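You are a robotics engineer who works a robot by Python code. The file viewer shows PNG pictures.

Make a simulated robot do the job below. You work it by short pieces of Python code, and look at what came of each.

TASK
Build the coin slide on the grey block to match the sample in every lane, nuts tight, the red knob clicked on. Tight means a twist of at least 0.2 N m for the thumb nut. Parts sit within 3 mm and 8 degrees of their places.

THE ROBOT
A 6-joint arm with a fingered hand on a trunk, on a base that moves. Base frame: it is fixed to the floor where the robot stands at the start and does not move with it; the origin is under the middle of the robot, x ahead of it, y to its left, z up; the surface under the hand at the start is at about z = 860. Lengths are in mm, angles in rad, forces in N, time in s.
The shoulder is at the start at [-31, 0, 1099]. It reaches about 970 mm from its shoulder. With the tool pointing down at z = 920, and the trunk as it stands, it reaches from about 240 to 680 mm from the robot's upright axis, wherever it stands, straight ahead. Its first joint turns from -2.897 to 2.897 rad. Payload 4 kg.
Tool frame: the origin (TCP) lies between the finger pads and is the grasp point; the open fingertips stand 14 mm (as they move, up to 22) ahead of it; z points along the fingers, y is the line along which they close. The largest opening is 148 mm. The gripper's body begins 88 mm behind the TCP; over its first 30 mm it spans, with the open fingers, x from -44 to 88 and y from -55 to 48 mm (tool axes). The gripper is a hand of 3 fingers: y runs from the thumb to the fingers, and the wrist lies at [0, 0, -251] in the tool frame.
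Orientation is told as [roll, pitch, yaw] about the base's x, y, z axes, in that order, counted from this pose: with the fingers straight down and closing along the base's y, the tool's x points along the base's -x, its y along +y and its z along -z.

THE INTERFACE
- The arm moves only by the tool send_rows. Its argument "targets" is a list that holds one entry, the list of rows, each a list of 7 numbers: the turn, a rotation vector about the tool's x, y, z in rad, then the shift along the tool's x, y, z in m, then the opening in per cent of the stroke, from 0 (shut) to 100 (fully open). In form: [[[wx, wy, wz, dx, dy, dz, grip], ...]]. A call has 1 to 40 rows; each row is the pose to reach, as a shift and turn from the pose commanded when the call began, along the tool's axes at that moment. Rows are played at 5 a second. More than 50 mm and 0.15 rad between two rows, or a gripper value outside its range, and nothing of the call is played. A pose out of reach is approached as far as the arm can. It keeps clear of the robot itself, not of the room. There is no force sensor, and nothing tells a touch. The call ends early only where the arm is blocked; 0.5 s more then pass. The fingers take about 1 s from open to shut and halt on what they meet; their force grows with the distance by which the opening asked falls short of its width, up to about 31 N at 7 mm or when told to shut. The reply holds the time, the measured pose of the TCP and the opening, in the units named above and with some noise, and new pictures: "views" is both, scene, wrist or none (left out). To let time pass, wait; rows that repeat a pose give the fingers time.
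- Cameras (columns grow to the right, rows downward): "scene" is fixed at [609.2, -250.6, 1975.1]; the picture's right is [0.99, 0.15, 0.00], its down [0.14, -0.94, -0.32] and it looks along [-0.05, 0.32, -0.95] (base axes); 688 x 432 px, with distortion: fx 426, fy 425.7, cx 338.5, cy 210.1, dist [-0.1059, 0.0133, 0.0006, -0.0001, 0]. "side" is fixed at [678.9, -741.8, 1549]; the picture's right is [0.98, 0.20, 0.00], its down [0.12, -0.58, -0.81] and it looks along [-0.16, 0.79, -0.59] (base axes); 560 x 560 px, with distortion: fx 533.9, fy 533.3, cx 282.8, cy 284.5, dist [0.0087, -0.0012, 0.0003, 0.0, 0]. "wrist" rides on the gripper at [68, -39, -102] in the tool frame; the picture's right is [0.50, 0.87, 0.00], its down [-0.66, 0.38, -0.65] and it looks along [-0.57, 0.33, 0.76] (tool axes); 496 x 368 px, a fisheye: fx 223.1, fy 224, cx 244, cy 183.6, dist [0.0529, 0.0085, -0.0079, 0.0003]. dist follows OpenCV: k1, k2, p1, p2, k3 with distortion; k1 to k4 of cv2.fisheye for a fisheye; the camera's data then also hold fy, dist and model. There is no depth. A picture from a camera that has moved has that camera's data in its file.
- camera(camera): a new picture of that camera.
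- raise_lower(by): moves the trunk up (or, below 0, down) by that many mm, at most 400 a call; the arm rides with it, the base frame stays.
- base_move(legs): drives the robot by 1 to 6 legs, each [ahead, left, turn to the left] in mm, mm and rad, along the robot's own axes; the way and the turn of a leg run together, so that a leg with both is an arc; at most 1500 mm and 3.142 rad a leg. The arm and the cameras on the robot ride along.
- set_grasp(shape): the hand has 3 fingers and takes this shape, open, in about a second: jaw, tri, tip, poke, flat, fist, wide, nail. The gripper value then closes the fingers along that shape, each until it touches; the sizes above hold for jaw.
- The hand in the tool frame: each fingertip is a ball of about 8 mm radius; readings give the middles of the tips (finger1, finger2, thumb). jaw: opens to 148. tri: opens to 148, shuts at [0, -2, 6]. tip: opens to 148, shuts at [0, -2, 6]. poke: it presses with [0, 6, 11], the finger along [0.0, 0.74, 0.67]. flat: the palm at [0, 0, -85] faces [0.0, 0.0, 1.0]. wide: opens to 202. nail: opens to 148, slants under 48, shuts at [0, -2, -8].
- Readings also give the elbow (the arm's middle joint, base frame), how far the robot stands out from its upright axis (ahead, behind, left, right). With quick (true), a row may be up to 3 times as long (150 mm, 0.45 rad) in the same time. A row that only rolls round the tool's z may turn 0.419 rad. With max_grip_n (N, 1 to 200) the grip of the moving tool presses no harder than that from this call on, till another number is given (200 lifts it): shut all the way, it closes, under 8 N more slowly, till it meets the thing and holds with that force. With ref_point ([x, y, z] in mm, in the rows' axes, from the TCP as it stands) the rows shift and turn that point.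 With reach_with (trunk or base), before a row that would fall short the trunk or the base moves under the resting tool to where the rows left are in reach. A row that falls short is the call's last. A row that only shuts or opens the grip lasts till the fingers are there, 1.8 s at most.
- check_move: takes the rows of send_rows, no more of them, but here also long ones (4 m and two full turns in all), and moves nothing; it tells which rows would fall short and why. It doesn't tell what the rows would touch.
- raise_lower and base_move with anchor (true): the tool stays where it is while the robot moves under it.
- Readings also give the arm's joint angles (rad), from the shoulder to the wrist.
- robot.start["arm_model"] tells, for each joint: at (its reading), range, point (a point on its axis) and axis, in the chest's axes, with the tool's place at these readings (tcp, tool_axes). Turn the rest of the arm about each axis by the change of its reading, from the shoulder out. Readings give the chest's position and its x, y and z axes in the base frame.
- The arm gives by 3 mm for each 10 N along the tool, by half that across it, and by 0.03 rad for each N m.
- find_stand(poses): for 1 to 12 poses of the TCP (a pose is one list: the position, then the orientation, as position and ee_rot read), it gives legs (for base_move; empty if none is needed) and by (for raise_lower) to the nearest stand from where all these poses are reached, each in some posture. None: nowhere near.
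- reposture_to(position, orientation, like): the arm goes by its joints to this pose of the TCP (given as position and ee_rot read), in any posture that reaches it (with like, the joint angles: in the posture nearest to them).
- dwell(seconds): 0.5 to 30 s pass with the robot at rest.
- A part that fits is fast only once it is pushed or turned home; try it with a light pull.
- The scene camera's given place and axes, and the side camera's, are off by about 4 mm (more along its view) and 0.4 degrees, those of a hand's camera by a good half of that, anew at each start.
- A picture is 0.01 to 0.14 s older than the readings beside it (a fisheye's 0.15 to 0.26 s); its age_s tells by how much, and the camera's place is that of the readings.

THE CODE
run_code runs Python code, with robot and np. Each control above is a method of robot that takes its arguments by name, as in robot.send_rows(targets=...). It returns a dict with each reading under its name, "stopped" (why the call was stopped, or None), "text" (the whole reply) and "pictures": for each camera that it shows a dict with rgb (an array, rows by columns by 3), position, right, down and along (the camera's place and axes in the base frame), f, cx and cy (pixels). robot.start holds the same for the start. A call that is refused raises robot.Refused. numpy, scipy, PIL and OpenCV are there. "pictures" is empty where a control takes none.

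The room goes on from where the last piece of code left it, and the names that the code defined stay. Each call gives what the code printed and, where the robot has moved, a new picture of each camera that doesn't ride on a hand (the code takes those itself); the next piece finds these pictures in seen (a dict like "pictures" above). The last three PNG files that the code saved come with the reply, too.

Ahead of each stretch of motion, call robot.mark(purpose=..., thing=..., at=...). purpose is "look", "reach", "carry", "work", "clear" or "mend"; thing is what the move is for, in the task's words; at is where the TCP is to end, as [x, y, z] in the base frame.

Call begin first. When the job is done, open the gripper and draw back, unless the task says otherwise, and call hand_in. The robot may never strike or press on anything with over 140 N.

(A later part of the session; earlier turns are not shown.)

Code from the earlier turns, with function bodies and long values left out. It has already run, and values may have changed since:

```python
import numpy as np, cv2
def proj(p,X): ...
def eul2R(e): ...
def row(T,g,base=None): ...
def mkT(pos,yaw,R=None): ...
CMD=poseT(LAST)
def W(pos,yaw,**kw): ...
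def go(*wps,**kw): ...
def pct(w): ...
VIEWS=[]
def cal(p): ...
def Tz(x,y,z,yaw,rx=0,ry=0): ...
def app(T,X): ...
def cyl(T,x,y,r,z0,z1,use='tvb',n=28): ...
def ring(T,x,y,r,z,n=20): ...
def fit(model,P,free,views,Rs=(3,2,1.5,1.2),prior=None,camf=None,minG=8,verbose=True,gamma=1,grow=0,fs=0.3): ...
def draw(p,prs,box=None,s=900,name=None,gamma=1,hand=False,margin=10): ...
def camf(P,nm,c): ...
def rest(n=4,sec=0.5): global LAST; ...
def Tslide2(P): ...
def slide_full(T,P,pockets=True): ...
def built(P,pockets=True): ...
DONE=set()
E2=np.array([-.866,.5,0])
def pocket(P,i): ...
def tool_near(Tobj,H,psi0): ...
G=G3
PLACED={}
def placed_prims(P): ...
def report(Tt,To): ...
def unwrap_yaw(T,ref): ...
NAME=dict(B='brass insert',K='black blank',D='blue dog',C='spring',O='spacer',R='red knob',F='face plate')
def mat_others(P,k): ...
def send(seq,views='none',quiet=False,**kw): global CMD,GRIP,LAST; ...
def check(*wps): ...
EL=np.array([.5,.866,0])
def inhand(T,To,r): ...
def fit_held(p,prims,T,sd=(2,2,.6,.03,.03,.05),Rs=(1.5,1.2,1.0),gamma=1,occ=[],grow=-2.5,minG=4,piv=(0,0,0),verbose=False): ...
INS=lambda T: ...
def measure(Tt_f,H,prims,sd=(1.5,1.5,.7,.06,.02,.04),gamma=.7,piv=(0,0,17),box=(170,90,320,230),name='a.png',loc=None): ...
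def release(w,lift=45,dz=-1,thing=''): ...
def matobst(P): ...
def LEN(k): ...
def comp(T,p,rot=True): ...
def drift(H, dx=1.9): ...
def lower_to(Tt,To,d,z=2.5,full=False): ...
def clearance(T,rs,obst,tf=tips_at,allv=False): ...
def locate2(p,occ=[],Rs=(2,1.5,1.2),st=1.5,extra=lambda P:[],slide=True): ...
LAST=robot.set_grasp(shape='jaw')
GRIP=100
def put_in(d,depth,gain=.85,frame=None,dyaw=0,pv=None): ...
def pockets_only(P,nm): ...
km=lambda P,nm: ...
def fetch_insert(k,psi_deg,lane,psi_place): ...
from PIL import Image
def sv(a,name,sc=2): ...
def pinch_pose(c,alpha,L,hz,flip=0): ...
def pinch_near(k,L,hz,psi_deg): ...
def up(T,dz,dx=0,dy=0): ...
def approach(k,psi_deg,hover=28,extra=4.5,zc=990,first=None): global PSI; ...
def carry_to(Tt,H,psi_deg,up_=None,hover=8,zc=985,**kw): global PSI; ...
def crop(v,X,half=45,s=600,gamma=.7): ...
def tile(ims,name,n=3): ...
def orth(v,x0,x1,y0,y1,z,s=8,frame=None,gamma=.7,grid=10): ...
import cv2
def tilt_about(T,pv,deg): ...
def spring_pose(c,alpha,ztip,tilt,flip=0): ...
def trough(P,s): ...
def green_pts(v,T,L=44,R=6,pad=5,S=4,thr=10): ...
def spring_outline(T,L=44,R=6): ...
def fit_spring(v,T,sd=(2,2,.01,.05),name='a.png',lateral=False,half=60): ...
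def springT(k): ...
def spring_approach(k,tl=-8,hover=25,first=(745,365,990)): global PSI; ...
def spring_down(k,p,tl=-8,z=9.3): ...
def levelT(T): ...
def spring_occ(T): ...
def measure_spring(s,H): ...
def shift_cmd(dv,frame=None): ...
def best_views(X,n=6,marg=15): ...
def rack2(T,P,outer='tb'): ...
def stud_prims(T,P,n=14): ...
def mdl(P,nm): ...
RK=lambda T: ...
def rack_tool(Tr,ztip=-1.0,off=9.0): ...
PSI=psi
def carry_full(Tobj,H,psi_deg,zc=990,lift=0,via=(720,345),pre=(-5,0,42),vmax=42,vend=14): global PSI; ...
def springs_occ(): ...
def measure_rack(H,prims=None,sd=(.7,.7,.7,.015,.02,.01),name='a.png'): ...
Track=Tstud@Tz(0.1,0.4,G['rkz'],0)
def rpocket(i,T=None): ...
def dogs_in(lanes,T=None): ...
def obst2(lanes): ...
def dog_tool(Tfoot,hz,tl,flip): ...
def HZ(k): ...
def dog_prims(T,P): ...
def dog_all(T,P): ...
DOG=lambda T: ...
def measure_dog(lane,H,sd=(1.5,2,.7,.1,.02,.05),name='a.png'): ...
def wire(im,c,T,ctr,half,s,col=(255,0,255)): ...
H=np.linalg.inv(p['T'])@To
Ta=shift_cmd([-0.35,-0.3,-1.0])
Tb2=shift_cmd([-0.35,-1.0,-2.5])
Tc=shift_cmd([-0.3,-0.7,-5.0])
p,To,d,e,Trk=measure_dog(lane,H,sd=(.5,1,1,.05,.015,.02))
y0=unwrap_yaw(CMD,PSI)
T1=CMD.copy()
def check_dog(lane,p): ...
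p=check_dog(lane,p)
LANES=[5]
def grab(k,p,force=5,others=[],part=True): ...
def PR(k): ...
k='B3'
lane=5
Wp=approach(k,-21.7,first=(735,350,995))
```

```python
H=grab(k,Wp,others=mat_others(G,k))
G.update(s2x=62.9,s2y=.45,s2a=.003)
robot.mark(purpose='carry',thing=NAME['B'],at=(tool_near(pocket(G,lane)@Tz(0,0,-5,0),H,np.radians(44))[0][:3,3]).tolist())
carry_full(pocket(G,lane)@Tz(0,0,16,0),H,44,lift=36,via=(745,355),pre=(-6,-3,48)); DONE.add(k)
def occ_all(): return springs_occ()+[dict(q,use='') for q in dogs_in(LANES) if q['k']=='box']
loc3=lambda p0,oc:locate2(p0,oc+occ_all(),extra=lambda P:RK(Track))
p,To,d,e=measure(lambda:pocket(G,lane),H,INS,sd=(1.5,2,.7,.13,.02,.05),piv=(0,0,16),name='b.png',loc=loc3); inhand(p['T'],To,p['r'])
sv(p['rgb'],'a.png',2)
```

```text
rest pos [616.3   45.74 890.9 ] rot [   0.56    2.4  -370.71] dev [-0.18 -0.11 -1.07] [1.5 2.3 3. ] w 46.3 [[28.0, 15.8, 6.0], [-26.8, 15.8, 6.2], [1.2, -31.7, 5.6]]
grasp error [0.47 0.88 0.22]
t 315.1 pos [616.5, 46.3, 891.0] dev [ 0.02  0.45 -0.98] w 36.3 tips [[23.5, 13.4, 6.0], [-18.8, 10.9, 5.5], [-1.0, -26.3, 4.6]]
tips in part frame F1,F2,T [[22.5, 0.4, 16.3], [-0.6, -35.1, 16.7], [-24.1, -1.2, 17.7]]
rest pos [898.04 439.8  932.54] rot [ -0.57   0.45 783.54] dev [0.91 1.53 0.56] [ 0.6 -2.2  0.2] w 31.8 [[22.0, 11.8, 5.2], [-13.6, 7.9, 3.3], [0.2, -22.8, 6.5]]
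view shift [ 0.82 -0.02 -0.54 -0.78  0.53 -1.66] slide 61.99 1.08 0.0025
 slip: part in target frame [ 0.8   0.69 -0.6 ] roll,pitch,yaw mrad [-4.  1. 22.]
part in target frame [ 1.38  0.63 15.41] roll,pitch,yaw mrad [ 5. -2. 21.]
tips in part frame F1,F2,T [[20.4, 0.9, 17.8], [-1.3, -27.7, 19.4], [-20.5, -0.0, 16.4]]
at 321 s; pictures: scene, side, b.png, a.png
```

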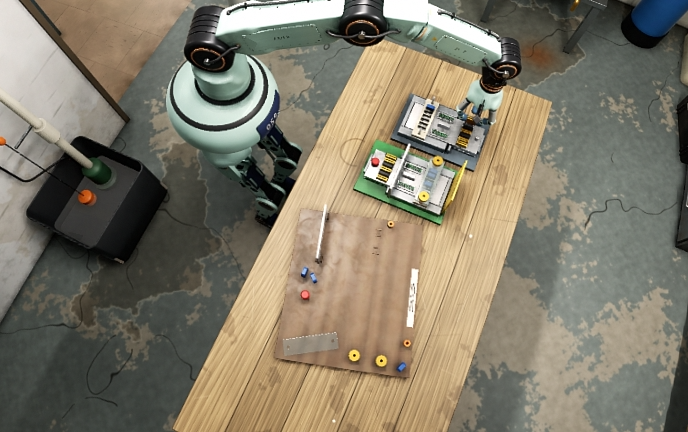

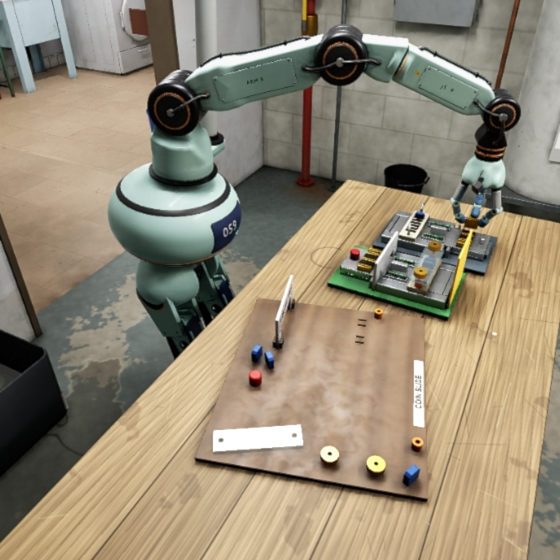

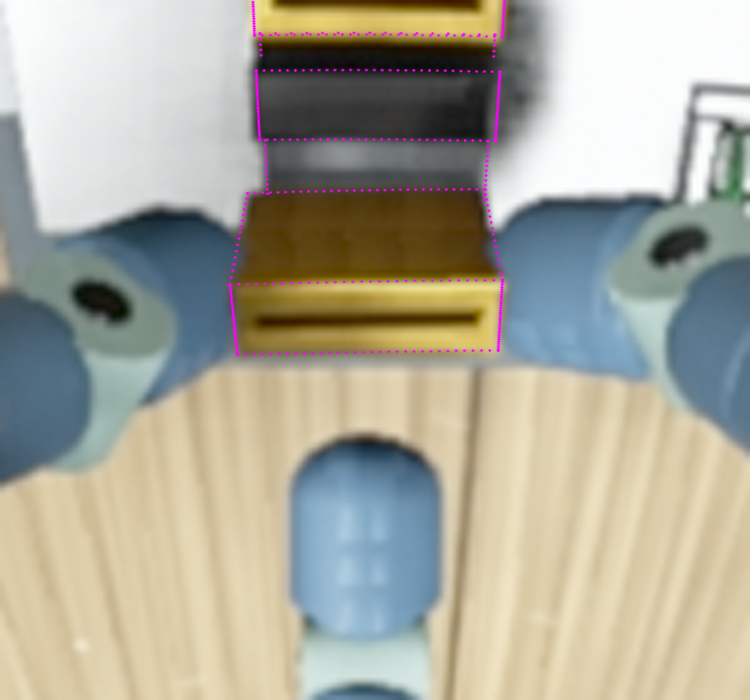

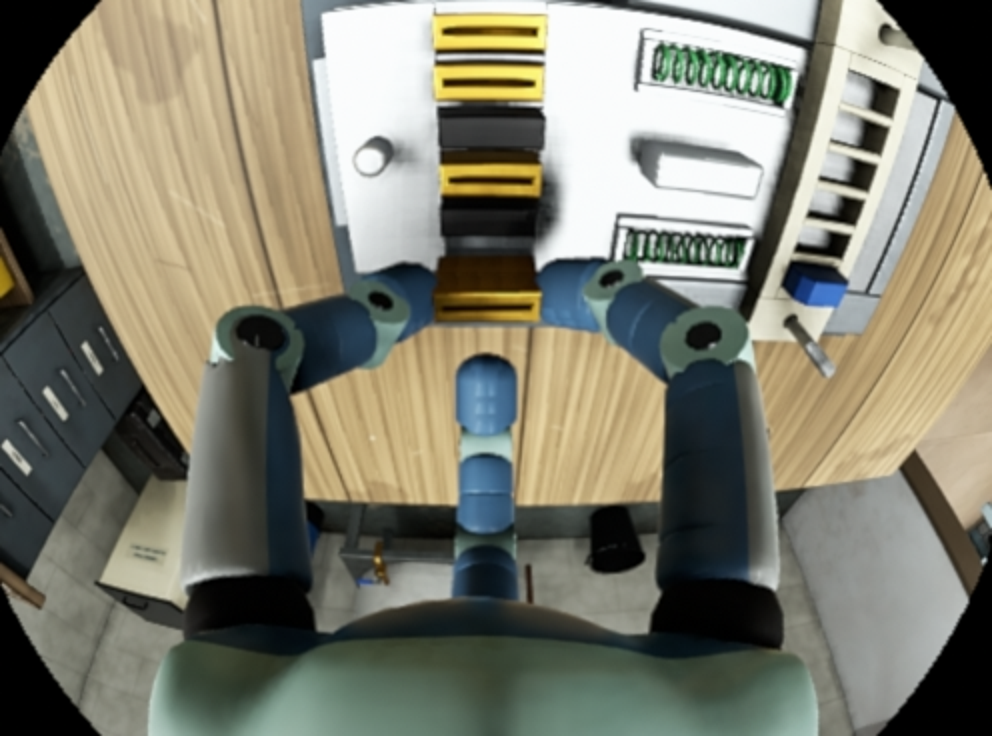

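```python
H=np.linalg.inv(p['T'])@To; lower_to(pocket(G,lane)@Tz(0.1,0.3,0,0),To,d,z=3)
p,To,d,e=measure(lambda:pocket(G,lane),H,INS,sd=(.6,.6,.5,.02,.01,.015),piv=(0,0,16),name='b.png',loc=loc3); inhand(p['T'],To,p['r'])
draw(cal(p),built(G)+[dict(q,use='t') for q in placed_prims(G)],(140,0,420,190),1200,'a.png')
```

```text
rest pos [896.15 437.99 919.16] rot [  0.66  -0.31 766.39] dev [ 0.14 -0.26 -0.42] [ 2.  -1.9  3.9] w 31.8 [[21.4, 13.5, 5.8], [-13.6, 7.9, 3.3], [0.2, -22.8, 6.5]]
view shift [ 1.41  1.21  0.06 -2.42  1.47 -4.03] slide 62.13 1.57 -0.0011
 slip: part in target frame [ 0.04 -0.56  0.02] roll,pitch,yaw mrad [-17.   0.  -3.]
part in target frame [-0.29  0.02  2.66] roll,pitch,yaw mrad [21. -2.  2.]
tips in part frame F1,F2,T [[21.5, -0.2, 17.1], [-1.3, -27.4, 18.9], [-20.6, 0.2, 16.3]]
at 323 s; pictures: scene, side, b.png, a.png
```

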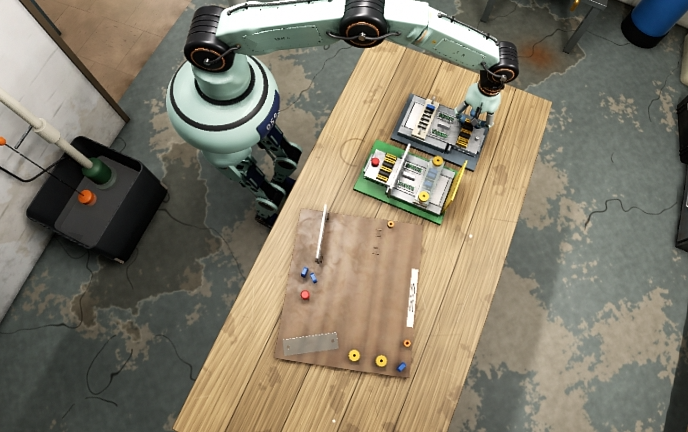

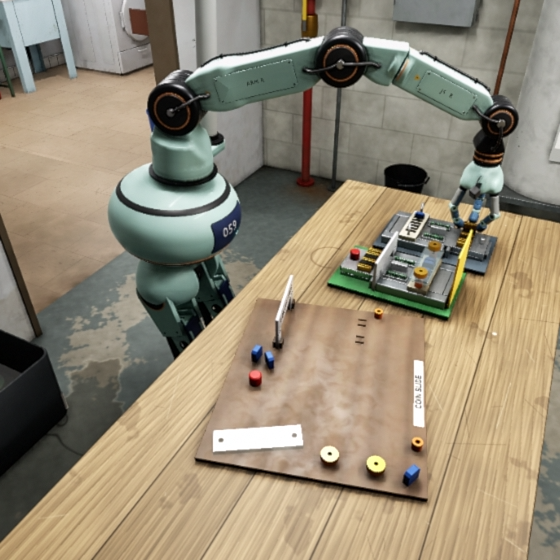

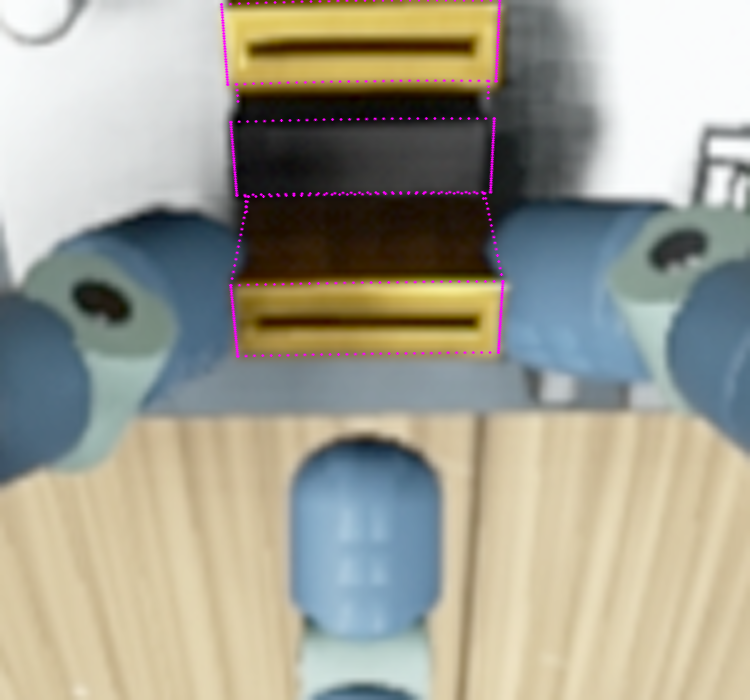

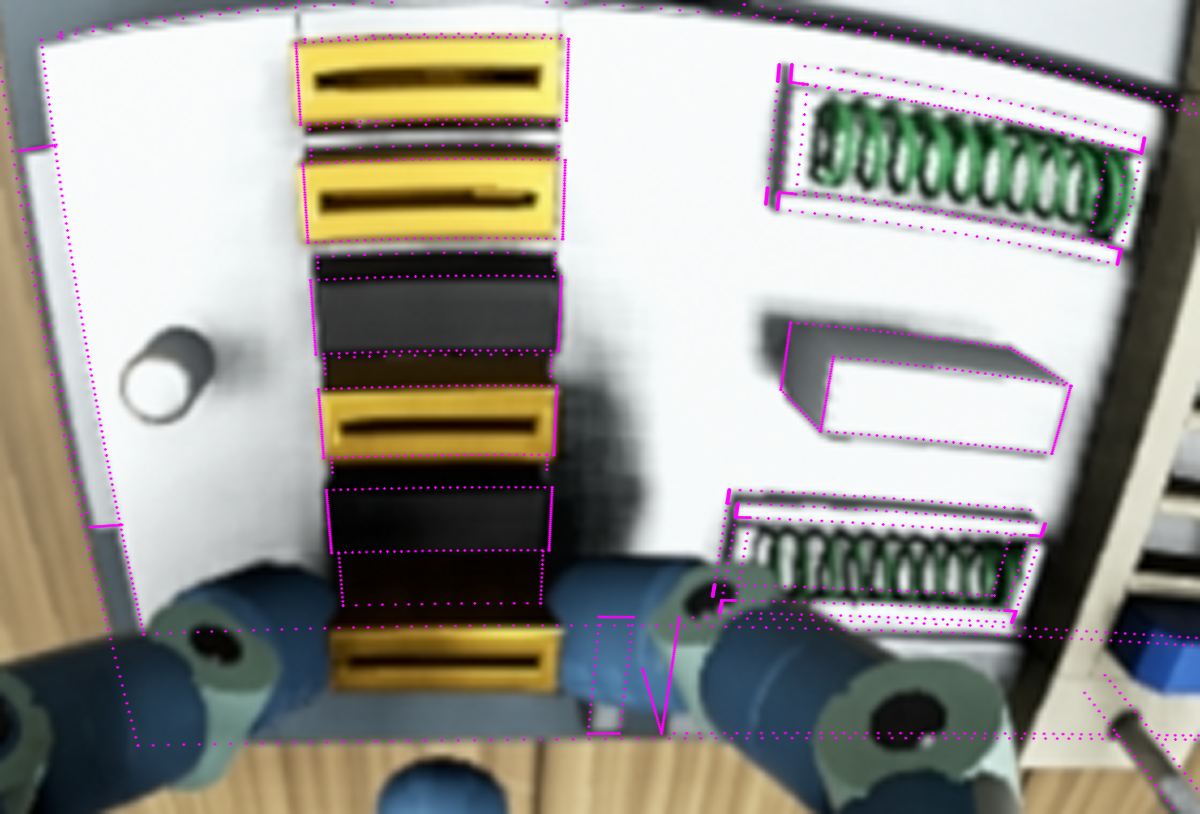

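```python
put_in([-0.3,-0.65,2.7],5,gain=1)
p,To,d,e=measure(lambda:pocket(G,lane),H,INS,sd=(1,1,.8,.04,.015,.03),piv=(0,0,16),name='b.png',loc=loc3); inhand(p['T'],To,p['r'])
```

```text
rest pos [896.33 438.25 913.57] rot [ -0.55   0.71 766.46] dev [-0.15 -0.55  1.7 ] [ 0.4 -2.   4. ] w 31.9 [[21.4, 13.5, 5.8], [-13.6, 7.9, 3.3], [0.2, -22.8, 6.5]]
view shift [ 2.23  1.57 -1.26 -2.74  1.03 -1.92] slide 62.14 1.88 -0.0022
 slip: part in target frame [ 0.23  0.35 -0.23] roll,pitch,yaw mrad [ 16.  -1. -11.]
part in target frame [ 0.34 -0.32 -4.48] roll,pitch,yaw mrad [-13.  -1.  -3.]
tips in part frame F1,F2,T [[21.3, -0.4, 17.4], [-1.2, -27.7, 20.1], [-20.7, -0.3, 16.6]]
at 324 s; pictures: scene, side, b.png
```

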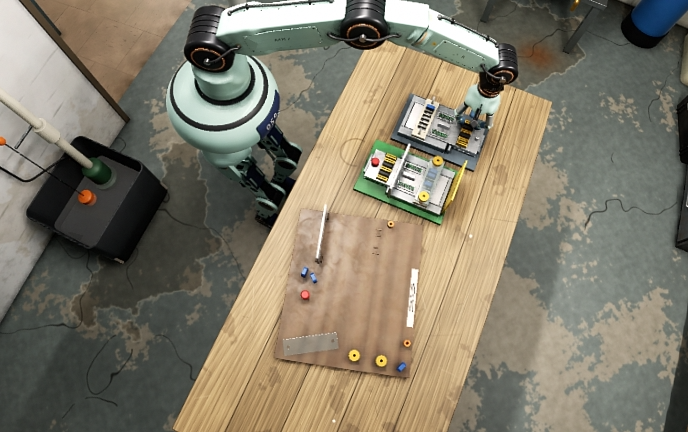

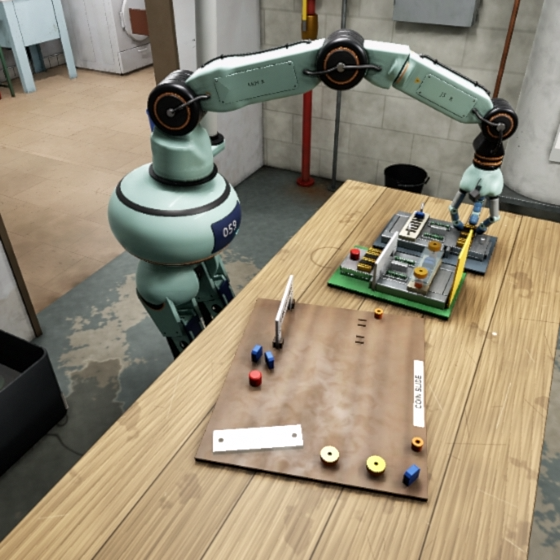

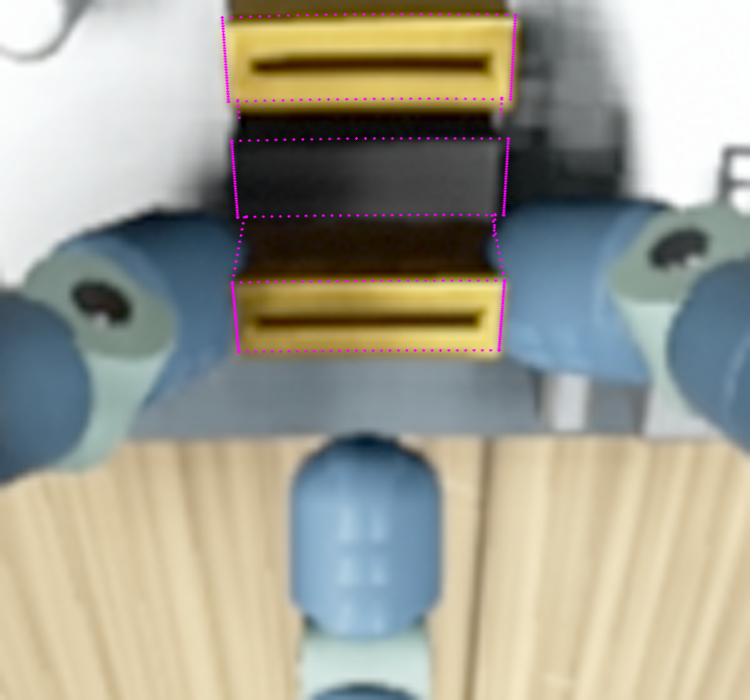

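```python
release(42,dz=-0.8,thing=NAME['B']); PLACED['B3']=('ins',5)
G.update(s2x=62.6,s2y=.5,s2a=.003)
p=rest(); p,u=loc3(p,[]); G.update(u)
draw(cal(p),built(G)[:8]+[dict(q,use='t') for q in placed_prims(G)],(130,10,360,210),900,'a.png',gamma=.7)
bv=best_views([G['Rx'],G['Ry'],880],4); print(bv)
TS=Tz(G['Sx'],G['Sy'],G['bz'],G['Sa']); XK=app(TS,np.array([[61.6+95.8,0,10.]]))[0]; bv2=best_views(XK,4); print(bv2)
XP=app(Tslide2(G),np.array([[95.8,0,7.]]))[0]; bv3=best_views(XP,4); print(bv3)
tile([crop(VIEWS[i],[G['Rx'],G['Ry'],880],5000/dd,380,.7) for dd,i in bv]+[crop(VIEWS[i],XK,5000/dd,380,.7) for dd,i in bv2]+[crop(VIEWS[i],XP,4000/dd,380,1.2) for dd,i in bv3],'b.png',4)
```

```text
rest pos [891.41 439.6  957.49] rot [  0.63  -0.79 765.96] dev [-0.06  0.8   0.62] [ 1.  -0.1  3.5] w 41.6 [[24.6, 14.2, 6.6], [-24.9, 14.1, 5.0], [-0.5, -29.2, 6.1]]
view shift [ 1.24  0.08  0.29 -2.73 -4.54 -2.19] slide 62.7 0.84 0.0027
[(123, 21), (123, 22), (152, 20), (166, 23)]
[(247, 43), (267, 96), (274, 95), (298, 75)]
[(120, 17), (125, 62), (127, 16), (129, 15)]
at 328 s; pictures: scene, side, a.png, b.png
```

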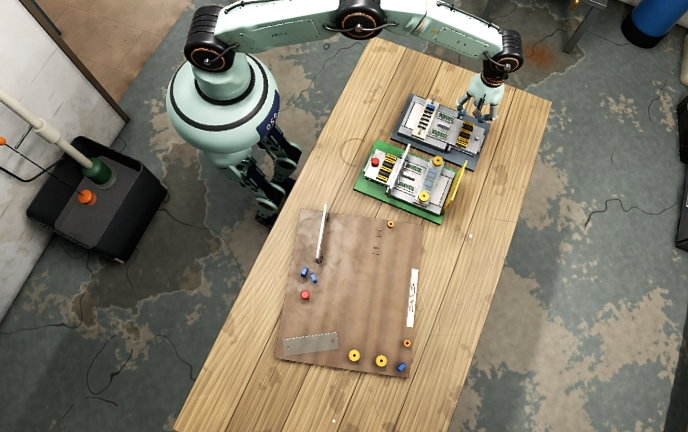

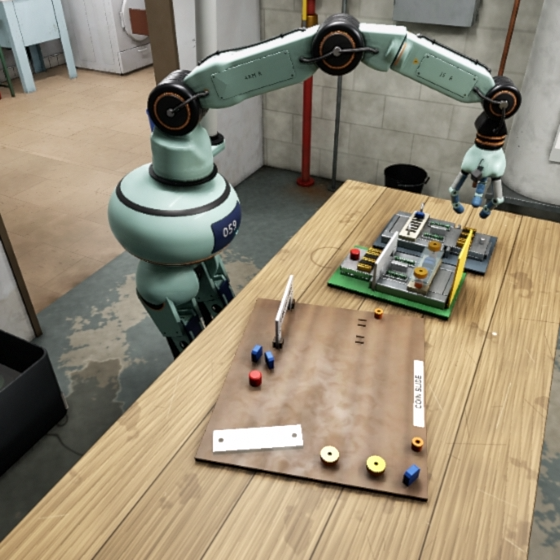

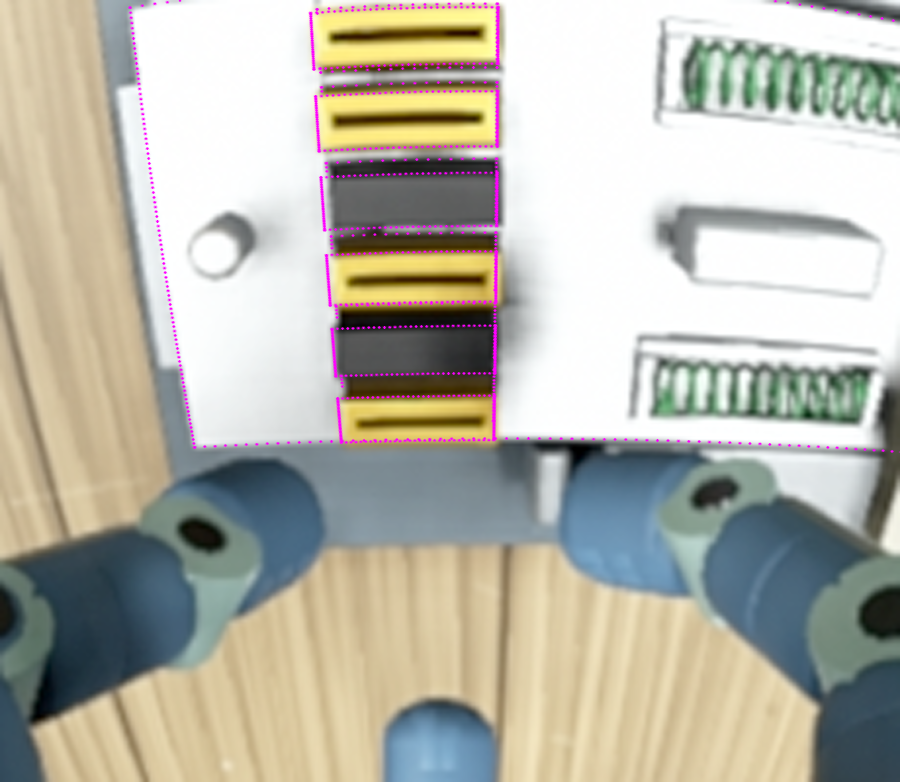

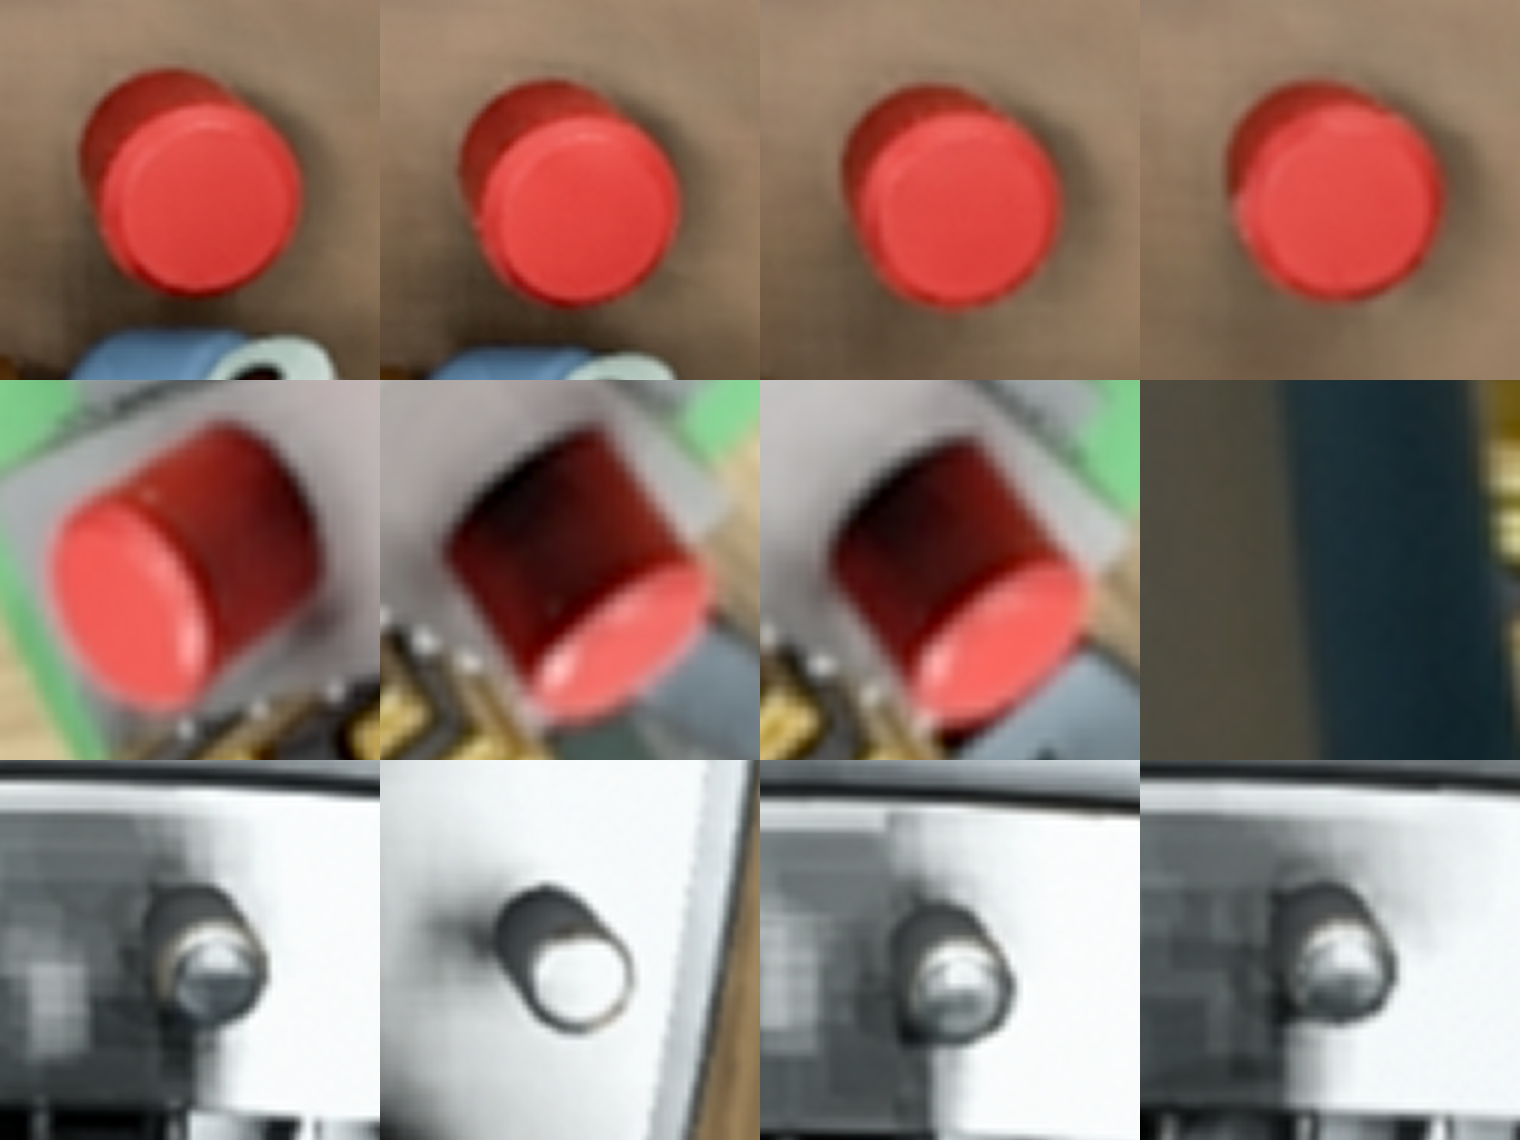

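```python
P=dict(G); P.update(kR=11.,kHt=20.,kC=1.5,Rz0=G['mz'])
def knob_prims(T,P,use='vb'):
    return [cyl(T,0,0,P['kR'],0,P['kHt']-P['kC'],'tvb',28),ring(T,0,0,P['kR']-P['kC'],P['kHt'],20)]
vs={'WV%d'%i:VIEWS[i] for i in(20,21,22,23,57,58)}
f=dict(Rx=2,Ry=2,Rz0=.6,kR=.6,kHt=1.5,kC=.6); pr={}
for n in vs:
    for i in range(6): P['%s_%d'%(n,i)]=0; f['%s_%d'%(n,i)]=.7 if i<3 else 1.5; pr['%s_%d'%(n,i)]=0
P=fit(lambda P,nm:knob_prims(Tz(P['Rx'],P['Ry'],P['Rz0'],0),P),P,f,vs,Rs=(3,2,1.5,1.2),camf=camf,prior=pr,verbose=False,gamma=.7,minG=3,grow=0)
print({k_:round(float(P[k_]),2) for k_ in f if k_[0]!='W'}); PK=P
def drawX(c,prs,X,half,s=500,gamma=.7):
    x,y=proj(c,np.array([X],float))[0]; draw(c,prs,(int(x-half),int(y-half),int(x+half),int(y+half)),s,'tmp_.png',gamma=gamma); im=Image.open('tmp_.png').copy(); os.remove('tmp_.png'); return im.convert('RGB').resize((s,s))
import os
ims=[drawX(camf(P,'WV%d'%i,VIEWS[i]),knob_prims(Tz(P['Rx'],P['Ry'],P['Rz0'],0),P),[P['Rx'],P['Ry'],880],h) for i,h in((21,34),(20,28),(58,22))]
# peg
Q=dict(G); Q.update(pgr=4.3,pgH=14.,pgc=.8,pgy=0.)
def peg_prims(T,P): return [cyl(T,P['kx'],P['pgy'],P['pgr'],0,P['pgH']-P['pgc'],'tvb',20)]
iv=[i for i,v in enumerate(VIEWS) if 'T' in v][-4:]+[62,63,17]
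vs={'WV%d'%i:VIEWS[i] for i in iv}; Q.update(s2x=62.7,s2y=.5,s2a=.003)
for n,v in vs.items():
    ff={'%s_%d'%(n,i):(1.5 if i<3 else 3) for i in range(6)}; Q.update({k_:0 for k_ in ff})
    Q=fit(lambda P,nm:slide_full(Tslide2(P),P,False)+(placed_prims(P) if n!='WV17' else []),Q,ff,{n:v},Rs=(3,2,1.5),camf=camf,prior={k_:0 for k_ in ff},verbose=False)
ff=dict(kx=1,pgy=1,pgr=.5,pgH=2)
Q=fit(lambda P,nm:peg_prims(Tslide2(P),P),Q,ff,vs,Rs=(2.5,2,1.5,1.2),camf=camf,verbose=False,minG=4,grow=0); print({k_:round(float(Q[k_]),2) for k_ in ff})
ims+=[drawX(camf(Q,'WV%d'%i,VIEWS[i]),peg_prims(Tslide2(Q),Q),app(Tslide2(Q),np.array([[95.8,0,7.]]))[0],18,gamma=1.2) for i in(iv[2],62,17)]
tile(ims,'a.png',3)
```

```text
{'Rx': 504.02, 'Ry': -122.27, 'Rz0': 869.34, 'kR': 10.93, 'kHt': 19.28, 'kC': 1.98}
{'kx': 95.78, 'pgy': -0.01, 'pgr': 4.5, 'pgH': 12.9}
at 328 s; pictures: a.png
```

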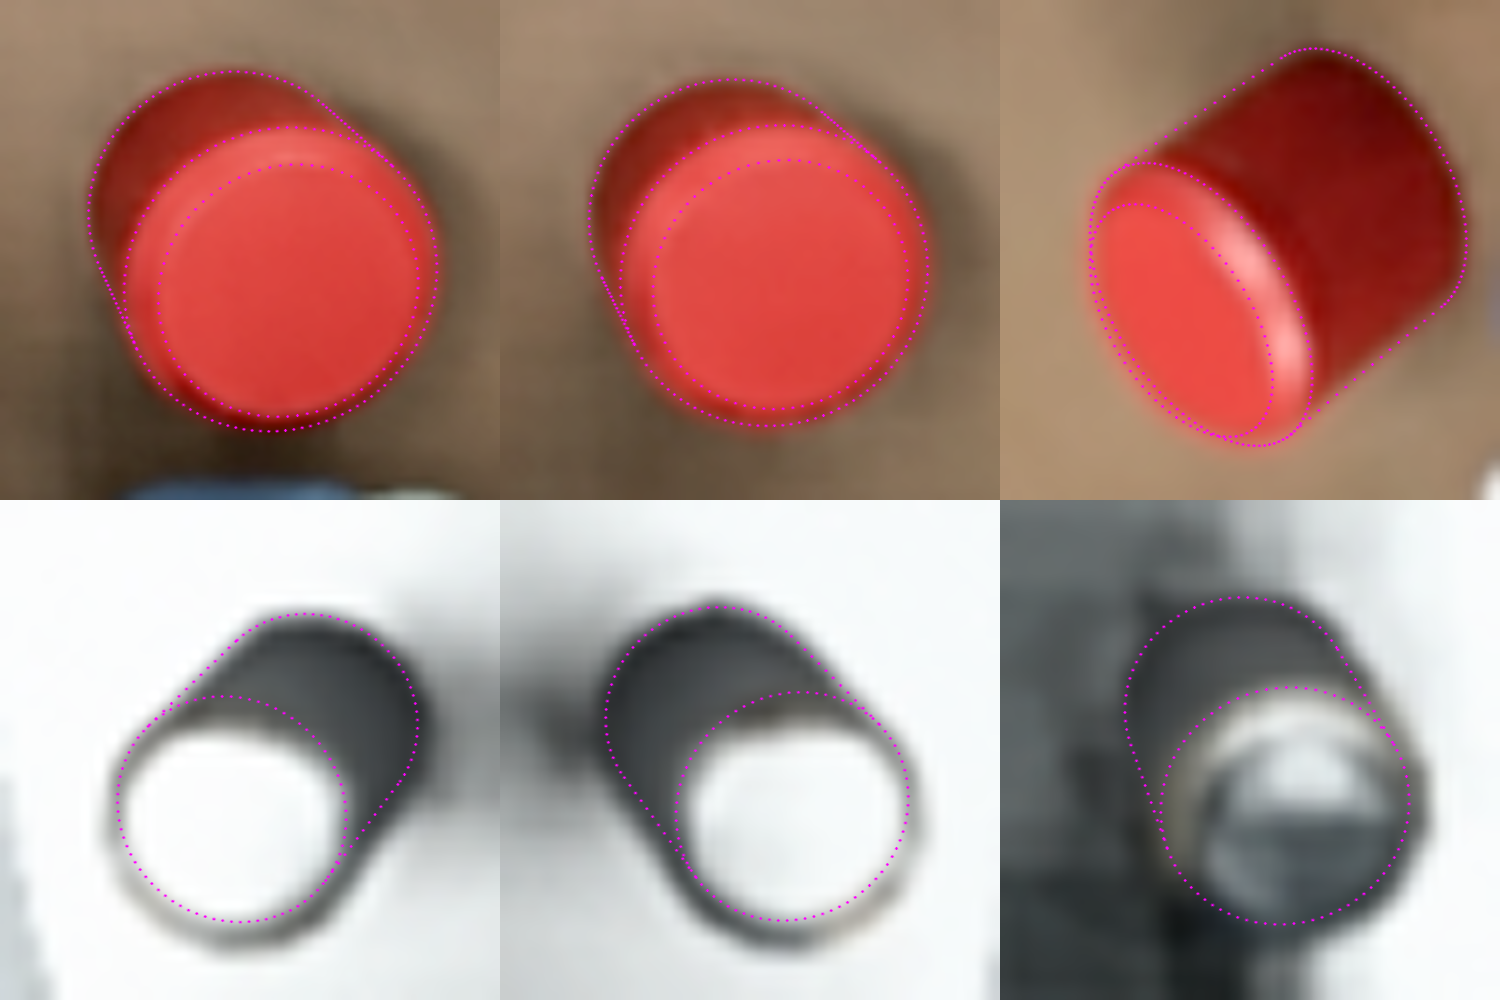

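```python
G.update(Rx=PK['Rx'],Ry=PK['Ry'],kR=10.95,kHt=19.3,kC=2.0,pgr=4.75,pgH=14.0,pgc=1.0,pgy=0.)
KN=lambda T:knob_prims(T,G)
def pegT(P): return Tslide2(P)@Tz(P['kx'],0,0,0)
psi=np.radians(-48); Tg=mkT(np.array([G['Rx'],G['Ry'],G['mz']+12.5+6]),psi); ob=matobst(G); ob.pop('R')
print(clearance(Tg,[25,17],ob,allv=True))
for z in(12.5,10):
    Tpl=mkT(pegT(G)[:3,3]+[0,0,z+6],np.radians(-45.6)); bo=obst2(LANES); bo.pop('peg'); bo.pop('face'); print(clearance(Tpl,[22.5,17],bo,allv=True))
for dz in(-12,0,60,85):
    print(dz,robot.check_move(targets=[[row(up(Tpl,dz),GRIP)]])['text'].split('\n')[0][:150])
pg=Tg[:3,3]; y0=unwrap_yaw(CMD,PSI); f=lambda t:y0+(psi-y0)*t
wp=[W([745,365,992],f(.25),b=80,g=pct(34)),W([pg[0]+45,pg[1]+60,985],f(.92),b=45),dict(T=up(Tg,50),b=18),dict(T=up(Tg,26),v=16)]
check(*wp); robot.mark(purpose='reach',thing='red knob',at=pg.tolist()); go(*wp,quiet=True); PSI=psi
Wp=rest(); T0_=Tz(G['Rx'],G['Ry'],G['mz'],0); To=fit_held(Wp,KN,T0_,sd=(1.5,1.5,.6,.001,.001,.001),gamma=.7,grow=0,minG=3); report(T0_,To)
draw(cal(Wp),KN(To),(150,60,340,220),700,'a.png',gamma=.7)
```

```text
[(0.4, 'D1', 'F1', 8, 25.0), (8.7, 'D2', 'F1', 8, 25.0), (32.1, 'F', 'F1', 18, 25.0), (230.2, 'D4', 'F2', 18, 25.0), (250.6, 'O2', 'F1', 18, 25.0)]
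[(-1.3, 'placed', 'F1', 1, 22.5), (3.0, 'slide', 'F1', 0, 22.5), (9.0, 'block', 'F2', 0, 17.0), (53.2, 'rims', 'F1', 8, 22.5), (54.8, 'springs', 'F1', 8, 22.5)]
[(-2.5, 'placed', 'F1', 2, 22.5), (0.5, 'slide', 'F1', 0, 22.5), (6.5, 'block', 'F2', 0, 17.0), (52.2, 'rims', 'F1', 8, 22.5), (54.1, 'springs', 'F1', 8, 22.5)]
-12 every row is in reach
0 every row is in reach
60 every row is in reach
85 every row is in reach
rest pos [ 502.45 -121.11  914.61] rot [  -0.76    0.62 -840.31] dev [-1.57  1.16  0.69] [-0.   1.  -2.6] w 33.4 [[22.7, 12.7, 5.7], [-21.8, 11.4, 6.3], [0.2, -24.8, 6.1]]
part in target frame [ 0.23  0.53 -0.26] roll,pitch,yaw mrad [-0.  0. -0.]
at 333 s; pictures: scene, side, a.png
```

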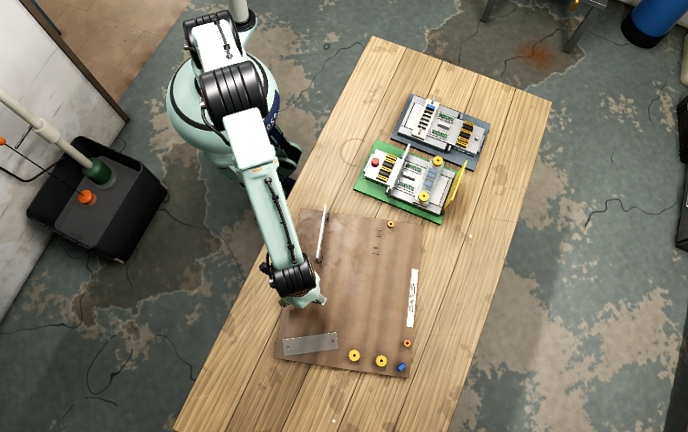

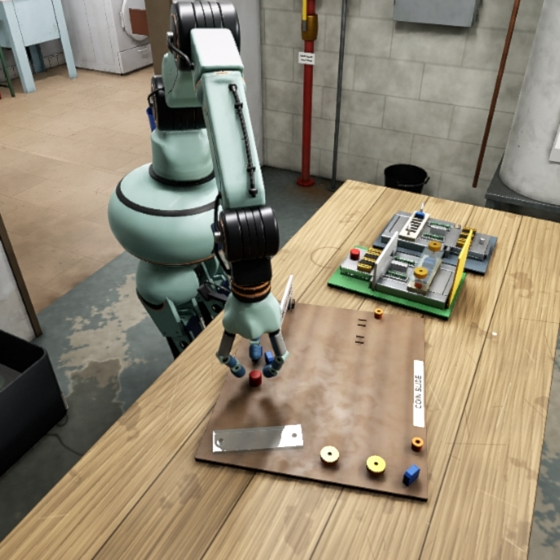

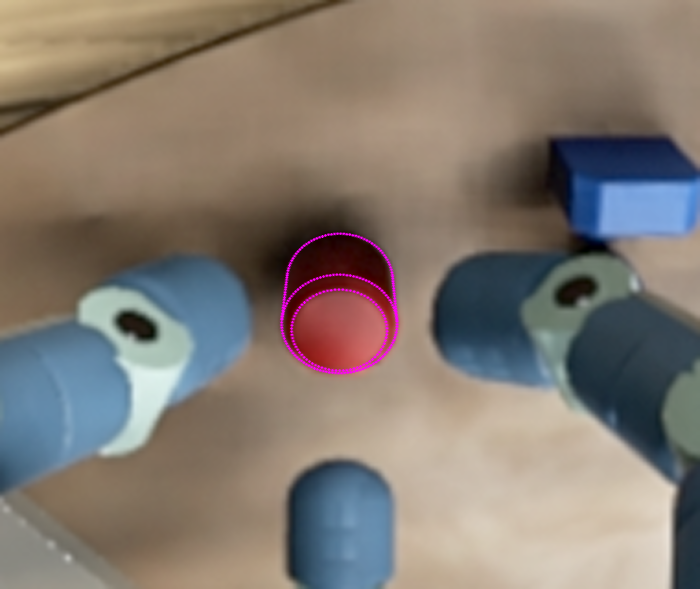

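```python
G['Rx'],G['Ry']=To[:2,3]
res=[(clearance(mkT(np.array([G['Rx'],G['Ry'],G['mz']+13.5+6]),np.radians(a)),[25,17],ob)[0],a) for a in range(-60,-15,5)]; print(res)
psi=np.radians(-32); Tg=mkT(np.array([G['Rx'],G['Ry'],G['mz']+13.5+6]),psi); assert clearance(Tg,[25,17],ob)[0]>2.5
T1=comp(Tg,Wp); T1[:2,3]=Tg[:2,3]-.5*(Wp['T'][:2,3]-Wp['cmd'][:2,3]); T1[2,3]=Tg[2,3]-.3
go(dict(T=up(T1,13),v=8,w=.09,b=4),dict(T=T1,v=6),quiet=True); PSI=psi
q=rest(); T0_=Tz(G['Rx'],G['Ry'],G['mz'],0); To=fit_held(q,KN,T0_,sd=(1.5,1.5,.6,.001,.001,.001),gamma=.7,grow=-1,minG=3); report(T0_,To); tp=inhand(q['T'],To,q['r'])
assert np.linalg.norm(tp[:,:2].mean(0))<2.2
send([(CMD.copy(),pct(8)),(CMD.copy(),pct(8))],max_grip_n=10)
H=np.linalg.inv(q['T'])@To; H[:2,3]=np.mean(LAST['fingertips'],0)[:2]*.5
def round_tool(Tobj,H,psi):
    R=eul2R([0,0,psi]); T=np.eye(4); T[:3,:3]=R; T[:3,3]=Tobj[:3,3]-R@H[:3,3]; return T
def carry_round(Tobj,H,psi_deg,zc=990,lift=36,via=(745,355),pre=(-8,-3,42),vend=14):
    global PSI
    psi=np.radians(psi_deg); Th=round_tool(Tobj,H,psi); p0=CMD[:3,3].copy(); y0=unwrap_yaw(CMD,PSI); f=lambda t:y0+(psi-y0)*t
    u=np.array(via)-p0[:2]; u=u/np.linalg.norm(u)
    wp=[dict(T=up(CMD,10),v=7,b=4),dict(T=up(CMD,lift),v=16,b=10),W([p0[0]+u[0]*15,p0[1]+u[1]*15,zc],f(.08),v=28,b=25),W([via[0],via[1],zc+6],f(.8),b=80),dict(T=up(Th,pre[2],pre[0],pre[1]),b=22),dict(T=Th,v=vend)]
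    check(*wp); go(*wp,quiet=True); PSI=psi
robot.mark(purpose='carry',thing='red knob',at=round_tool(pegT(G),H,np.radians(-45.6))[:3,3].tolist())
carry_round(pegT(G)@Tz(0,0,14+13,0),H,-45.6); DONE.add('R')
def peg_prims(T,P): return [cyl(T,0,0,P['pgr'],0,P['pgH']-P['pgc'],'vb',20)]
def measure_knob(H,sd=(1,1,.8,.03,.03,.001),name='a.png'):
    p0=rest(); p,u=locate2(p0,[dict(q,use='') for q in KN(p0['T']@H)[:1]]+occ_all(),extra=lambda P:peg_prims(pegT(P),P)); G.update(u)
    To=fit_held(p,KN,p['T']@H,sd=sd,gamma=.7,piv=(0,0,13),grow=-4,minG=3); print(' slip',end=' '); report(p['T']@H,To)
    D=np.linalg.inv(pegT(G))@To; d=D[:3,3]; print('knob foot in peg frame',d,'axis',D[:2,2].round(3)); inhand(p['T'],To,p['r'])
    draw(cal(p),KN(To)+peg_prims(pegT(G),G)+built(G)[:8]+[dict(q,use='t') for q in placed_prims(G)],(165,80,325,240),900,name,gamma=.9)
    return p,To,d
p,To,d=measure_knob(H)
```

```text
[(1.7, -60), (1.2, -55), (0.5, -50), (1.0, -45), (2.2, -40), (3.8, -35), (5.5, -30), (7.6, -25), (10.0, -20)]
rest pos [ 505.57 -123.04  888.3 ] rot [  -0.13    0.66 -557.38] dev [ 0.54 -0.71 -0.32] [ 0.2  1.6 -1.4] w 33.4 [[22.7, 12.7, 5.7], [-21.8, 11.4, 6.3], [0.2, -24.8, 6.1]]
part in target frame [ 0.79 -0.83 -0.11] roll,pitch,yaw mrad [-0. -0. -0.]
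tips in part frame F1,F2,T [[-12.0, 22.3, 13.3], [25.1, -2.3, 12.7], [-12.8, -21.4, 12.9]]
t 336.1 pos [505.8, -123.3, 888.4] dev [ 0.77 -0.97 -0.22] w 18.7 tips [[14.0, 8.2, 4.5], [-13.4, 8.2, 4.5], [-0.2, -16.2, 5.6]]
rest pos [918.19 383.82 939.18] rot [  -1.37    0.09 -794.13] dev [-0.18 -0.98 -0.51] [-0.9  1.   1.7] w 18.2 [[14.0, 8.2, 4.5], [-13.4, 8.2, 4.5], [-0.2, -16.2, 5.6]]
view shift [ 0.43 -0.21  0.31  0.6   0.66 -1.57] slide 62.8 0.74 0.0005
 slip part in target frame [2.   0.11 0.89] roll,pitch,yaw mrad [-0. -6.  0.]
knob foot in peg frame [ 2.43 -0.6  27.68] axis [-0.01  0.  ]
tips in part frame F1,F2,T [[-9.4, 14.2, 13.7], [13.8, -0.3, 13.5], [-10.3, -14.0, 12.6]]
at 342 s; pictures: scene, side, a.png
```

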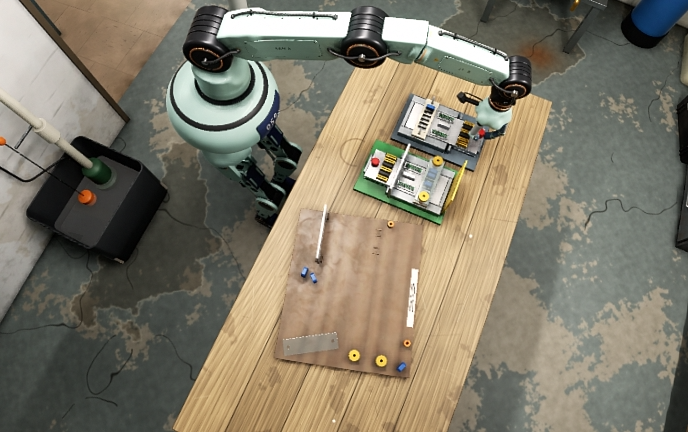

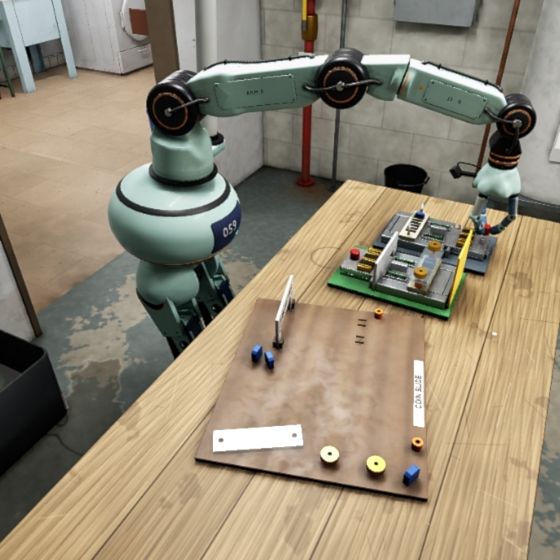

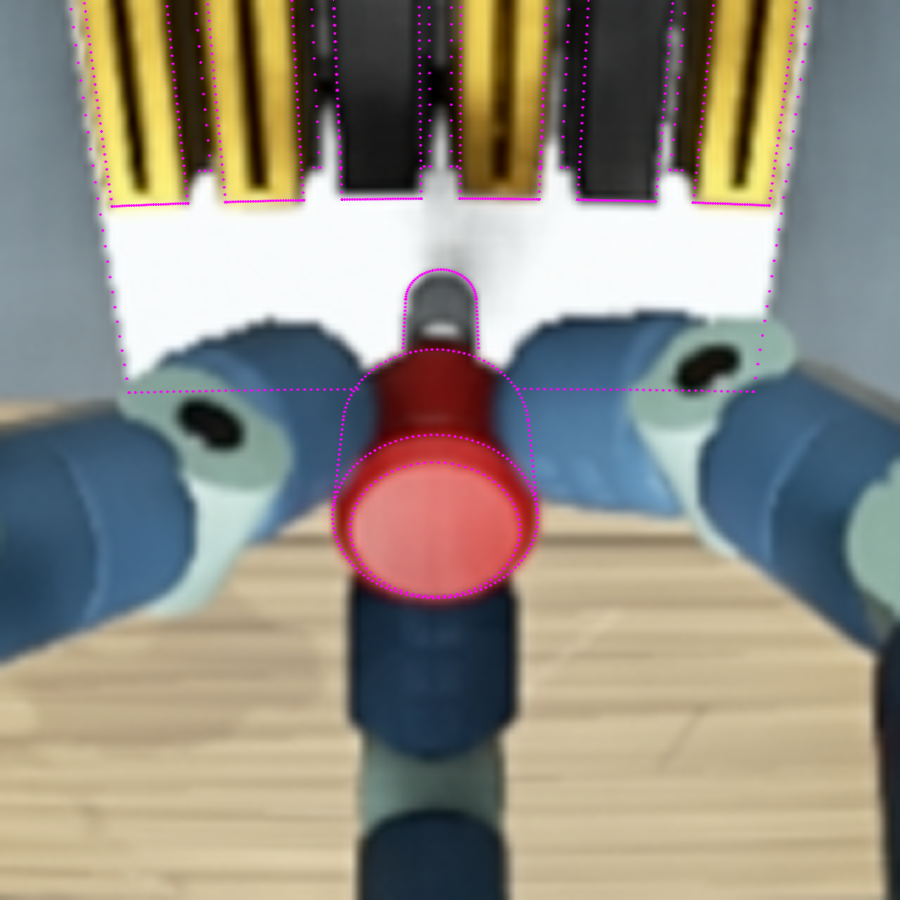

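```python
vi=[i for i,v in enumerate(VIEWS) if 'T' in v][-3:]
def toolview(v):
    c=cal(v); return c
def red_prof(v,S=6):
    im=cv2.resize(v['rgb'].astype(np.float32),None,fx=S,fy=S,interpolation=cv2.INTER_CUBIC); r=(im[...,0]-im[...,2])/(im.sum(-1)+30); return r,S
ims=[]
for i in vi[1:]:
    v=VIEWS[i]; r,S=red_prof(v); sub=r[130*S:200*S,215*S:270*S]; m=sub>0.22
    wd=m.sum(1); j=wd.argmax(); ys=np.nonzero(m.any(1))[0]
    top=np.sort(wd)[-12:].mean()/S
    print(i,'max width px',top,'rows',ys[0]/S+130,ys[-1]/S+130,'centre col',np.nonzero(m[j])[0].mean()/S+215)
    ims.append(Image.fromarray((255*(np.clip(v['rgb'],0,255)/255.)**.7).astype(np.uint8)).crop((210,125,276,200)).resize((660,750),Image.BICUBIC))
tile(ims,'a.png')
for dz in(-1,0,1,2,3,4):
    T0_=p['T']@H@Tz(0,0,dz,0); T_=fit_held(p,KN,T0_,sd=(3,3,.001,.05,.05,.001),gamma=.7,piv=(0,0,13),grow=-4,minG=3)
    D=np.linalg.inv(p['T']@H)@T_; a=np.linspace(0,6.283,60); px=proj(cal(p),app(T_,np.c_[10.95*np.cos(a),10.95*np.sin(a),np.full(60,17.3)])); print(dz,D[:3,3].round(2),D[:2,2].round(3),np.ptp(px[:,0]).round(2))
Tq=fit_held(q,KN,Tz(G['Rx'],G['Ry'],G['mz'],0),sd=(1.5,1.5,.6,.001,.001,.001),gamma=.7,grow=-1,minG=3); px=proj(cal(q),app(Tq,np.c_[10.95*np.cos(a),10.95*np.sin(a),np.full(60,17.3)])); print('before',np.ptp(px[:,0]),(np.linalg.inv(q['T'])@Tq)[:3,3])
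```

```text
102 max width px 37.833333333333336 rows 138.66666666666666 184.66666666666666 centre col 242.33333333333334
103 max width px 29.083333333333332 rows 140.66666666666666 187.0 centre col 242.41666666666666
-1 [ 3.07  0.13 -1.  ] [ 0.01 -0.  ] 35.8
0 [2.55 0.09 0.  ] [-0.  0.] 36.11
1 [1.97 0.09 1.  ] [-0.01  0.  ] 36.43
2 [1.29 0.03 2.  ] [-0.01  0.01] 36.76
3 [ 0.74 -0.11  3.  ] [-0.01  0.01] 37.09
4 [ 0.15 -0.27  4.  ] [-0.02  0.02] 37.42
before 36.62098174173764 [ 0.69  0.12 18.99]
at 342 s; pictures: a.png
```

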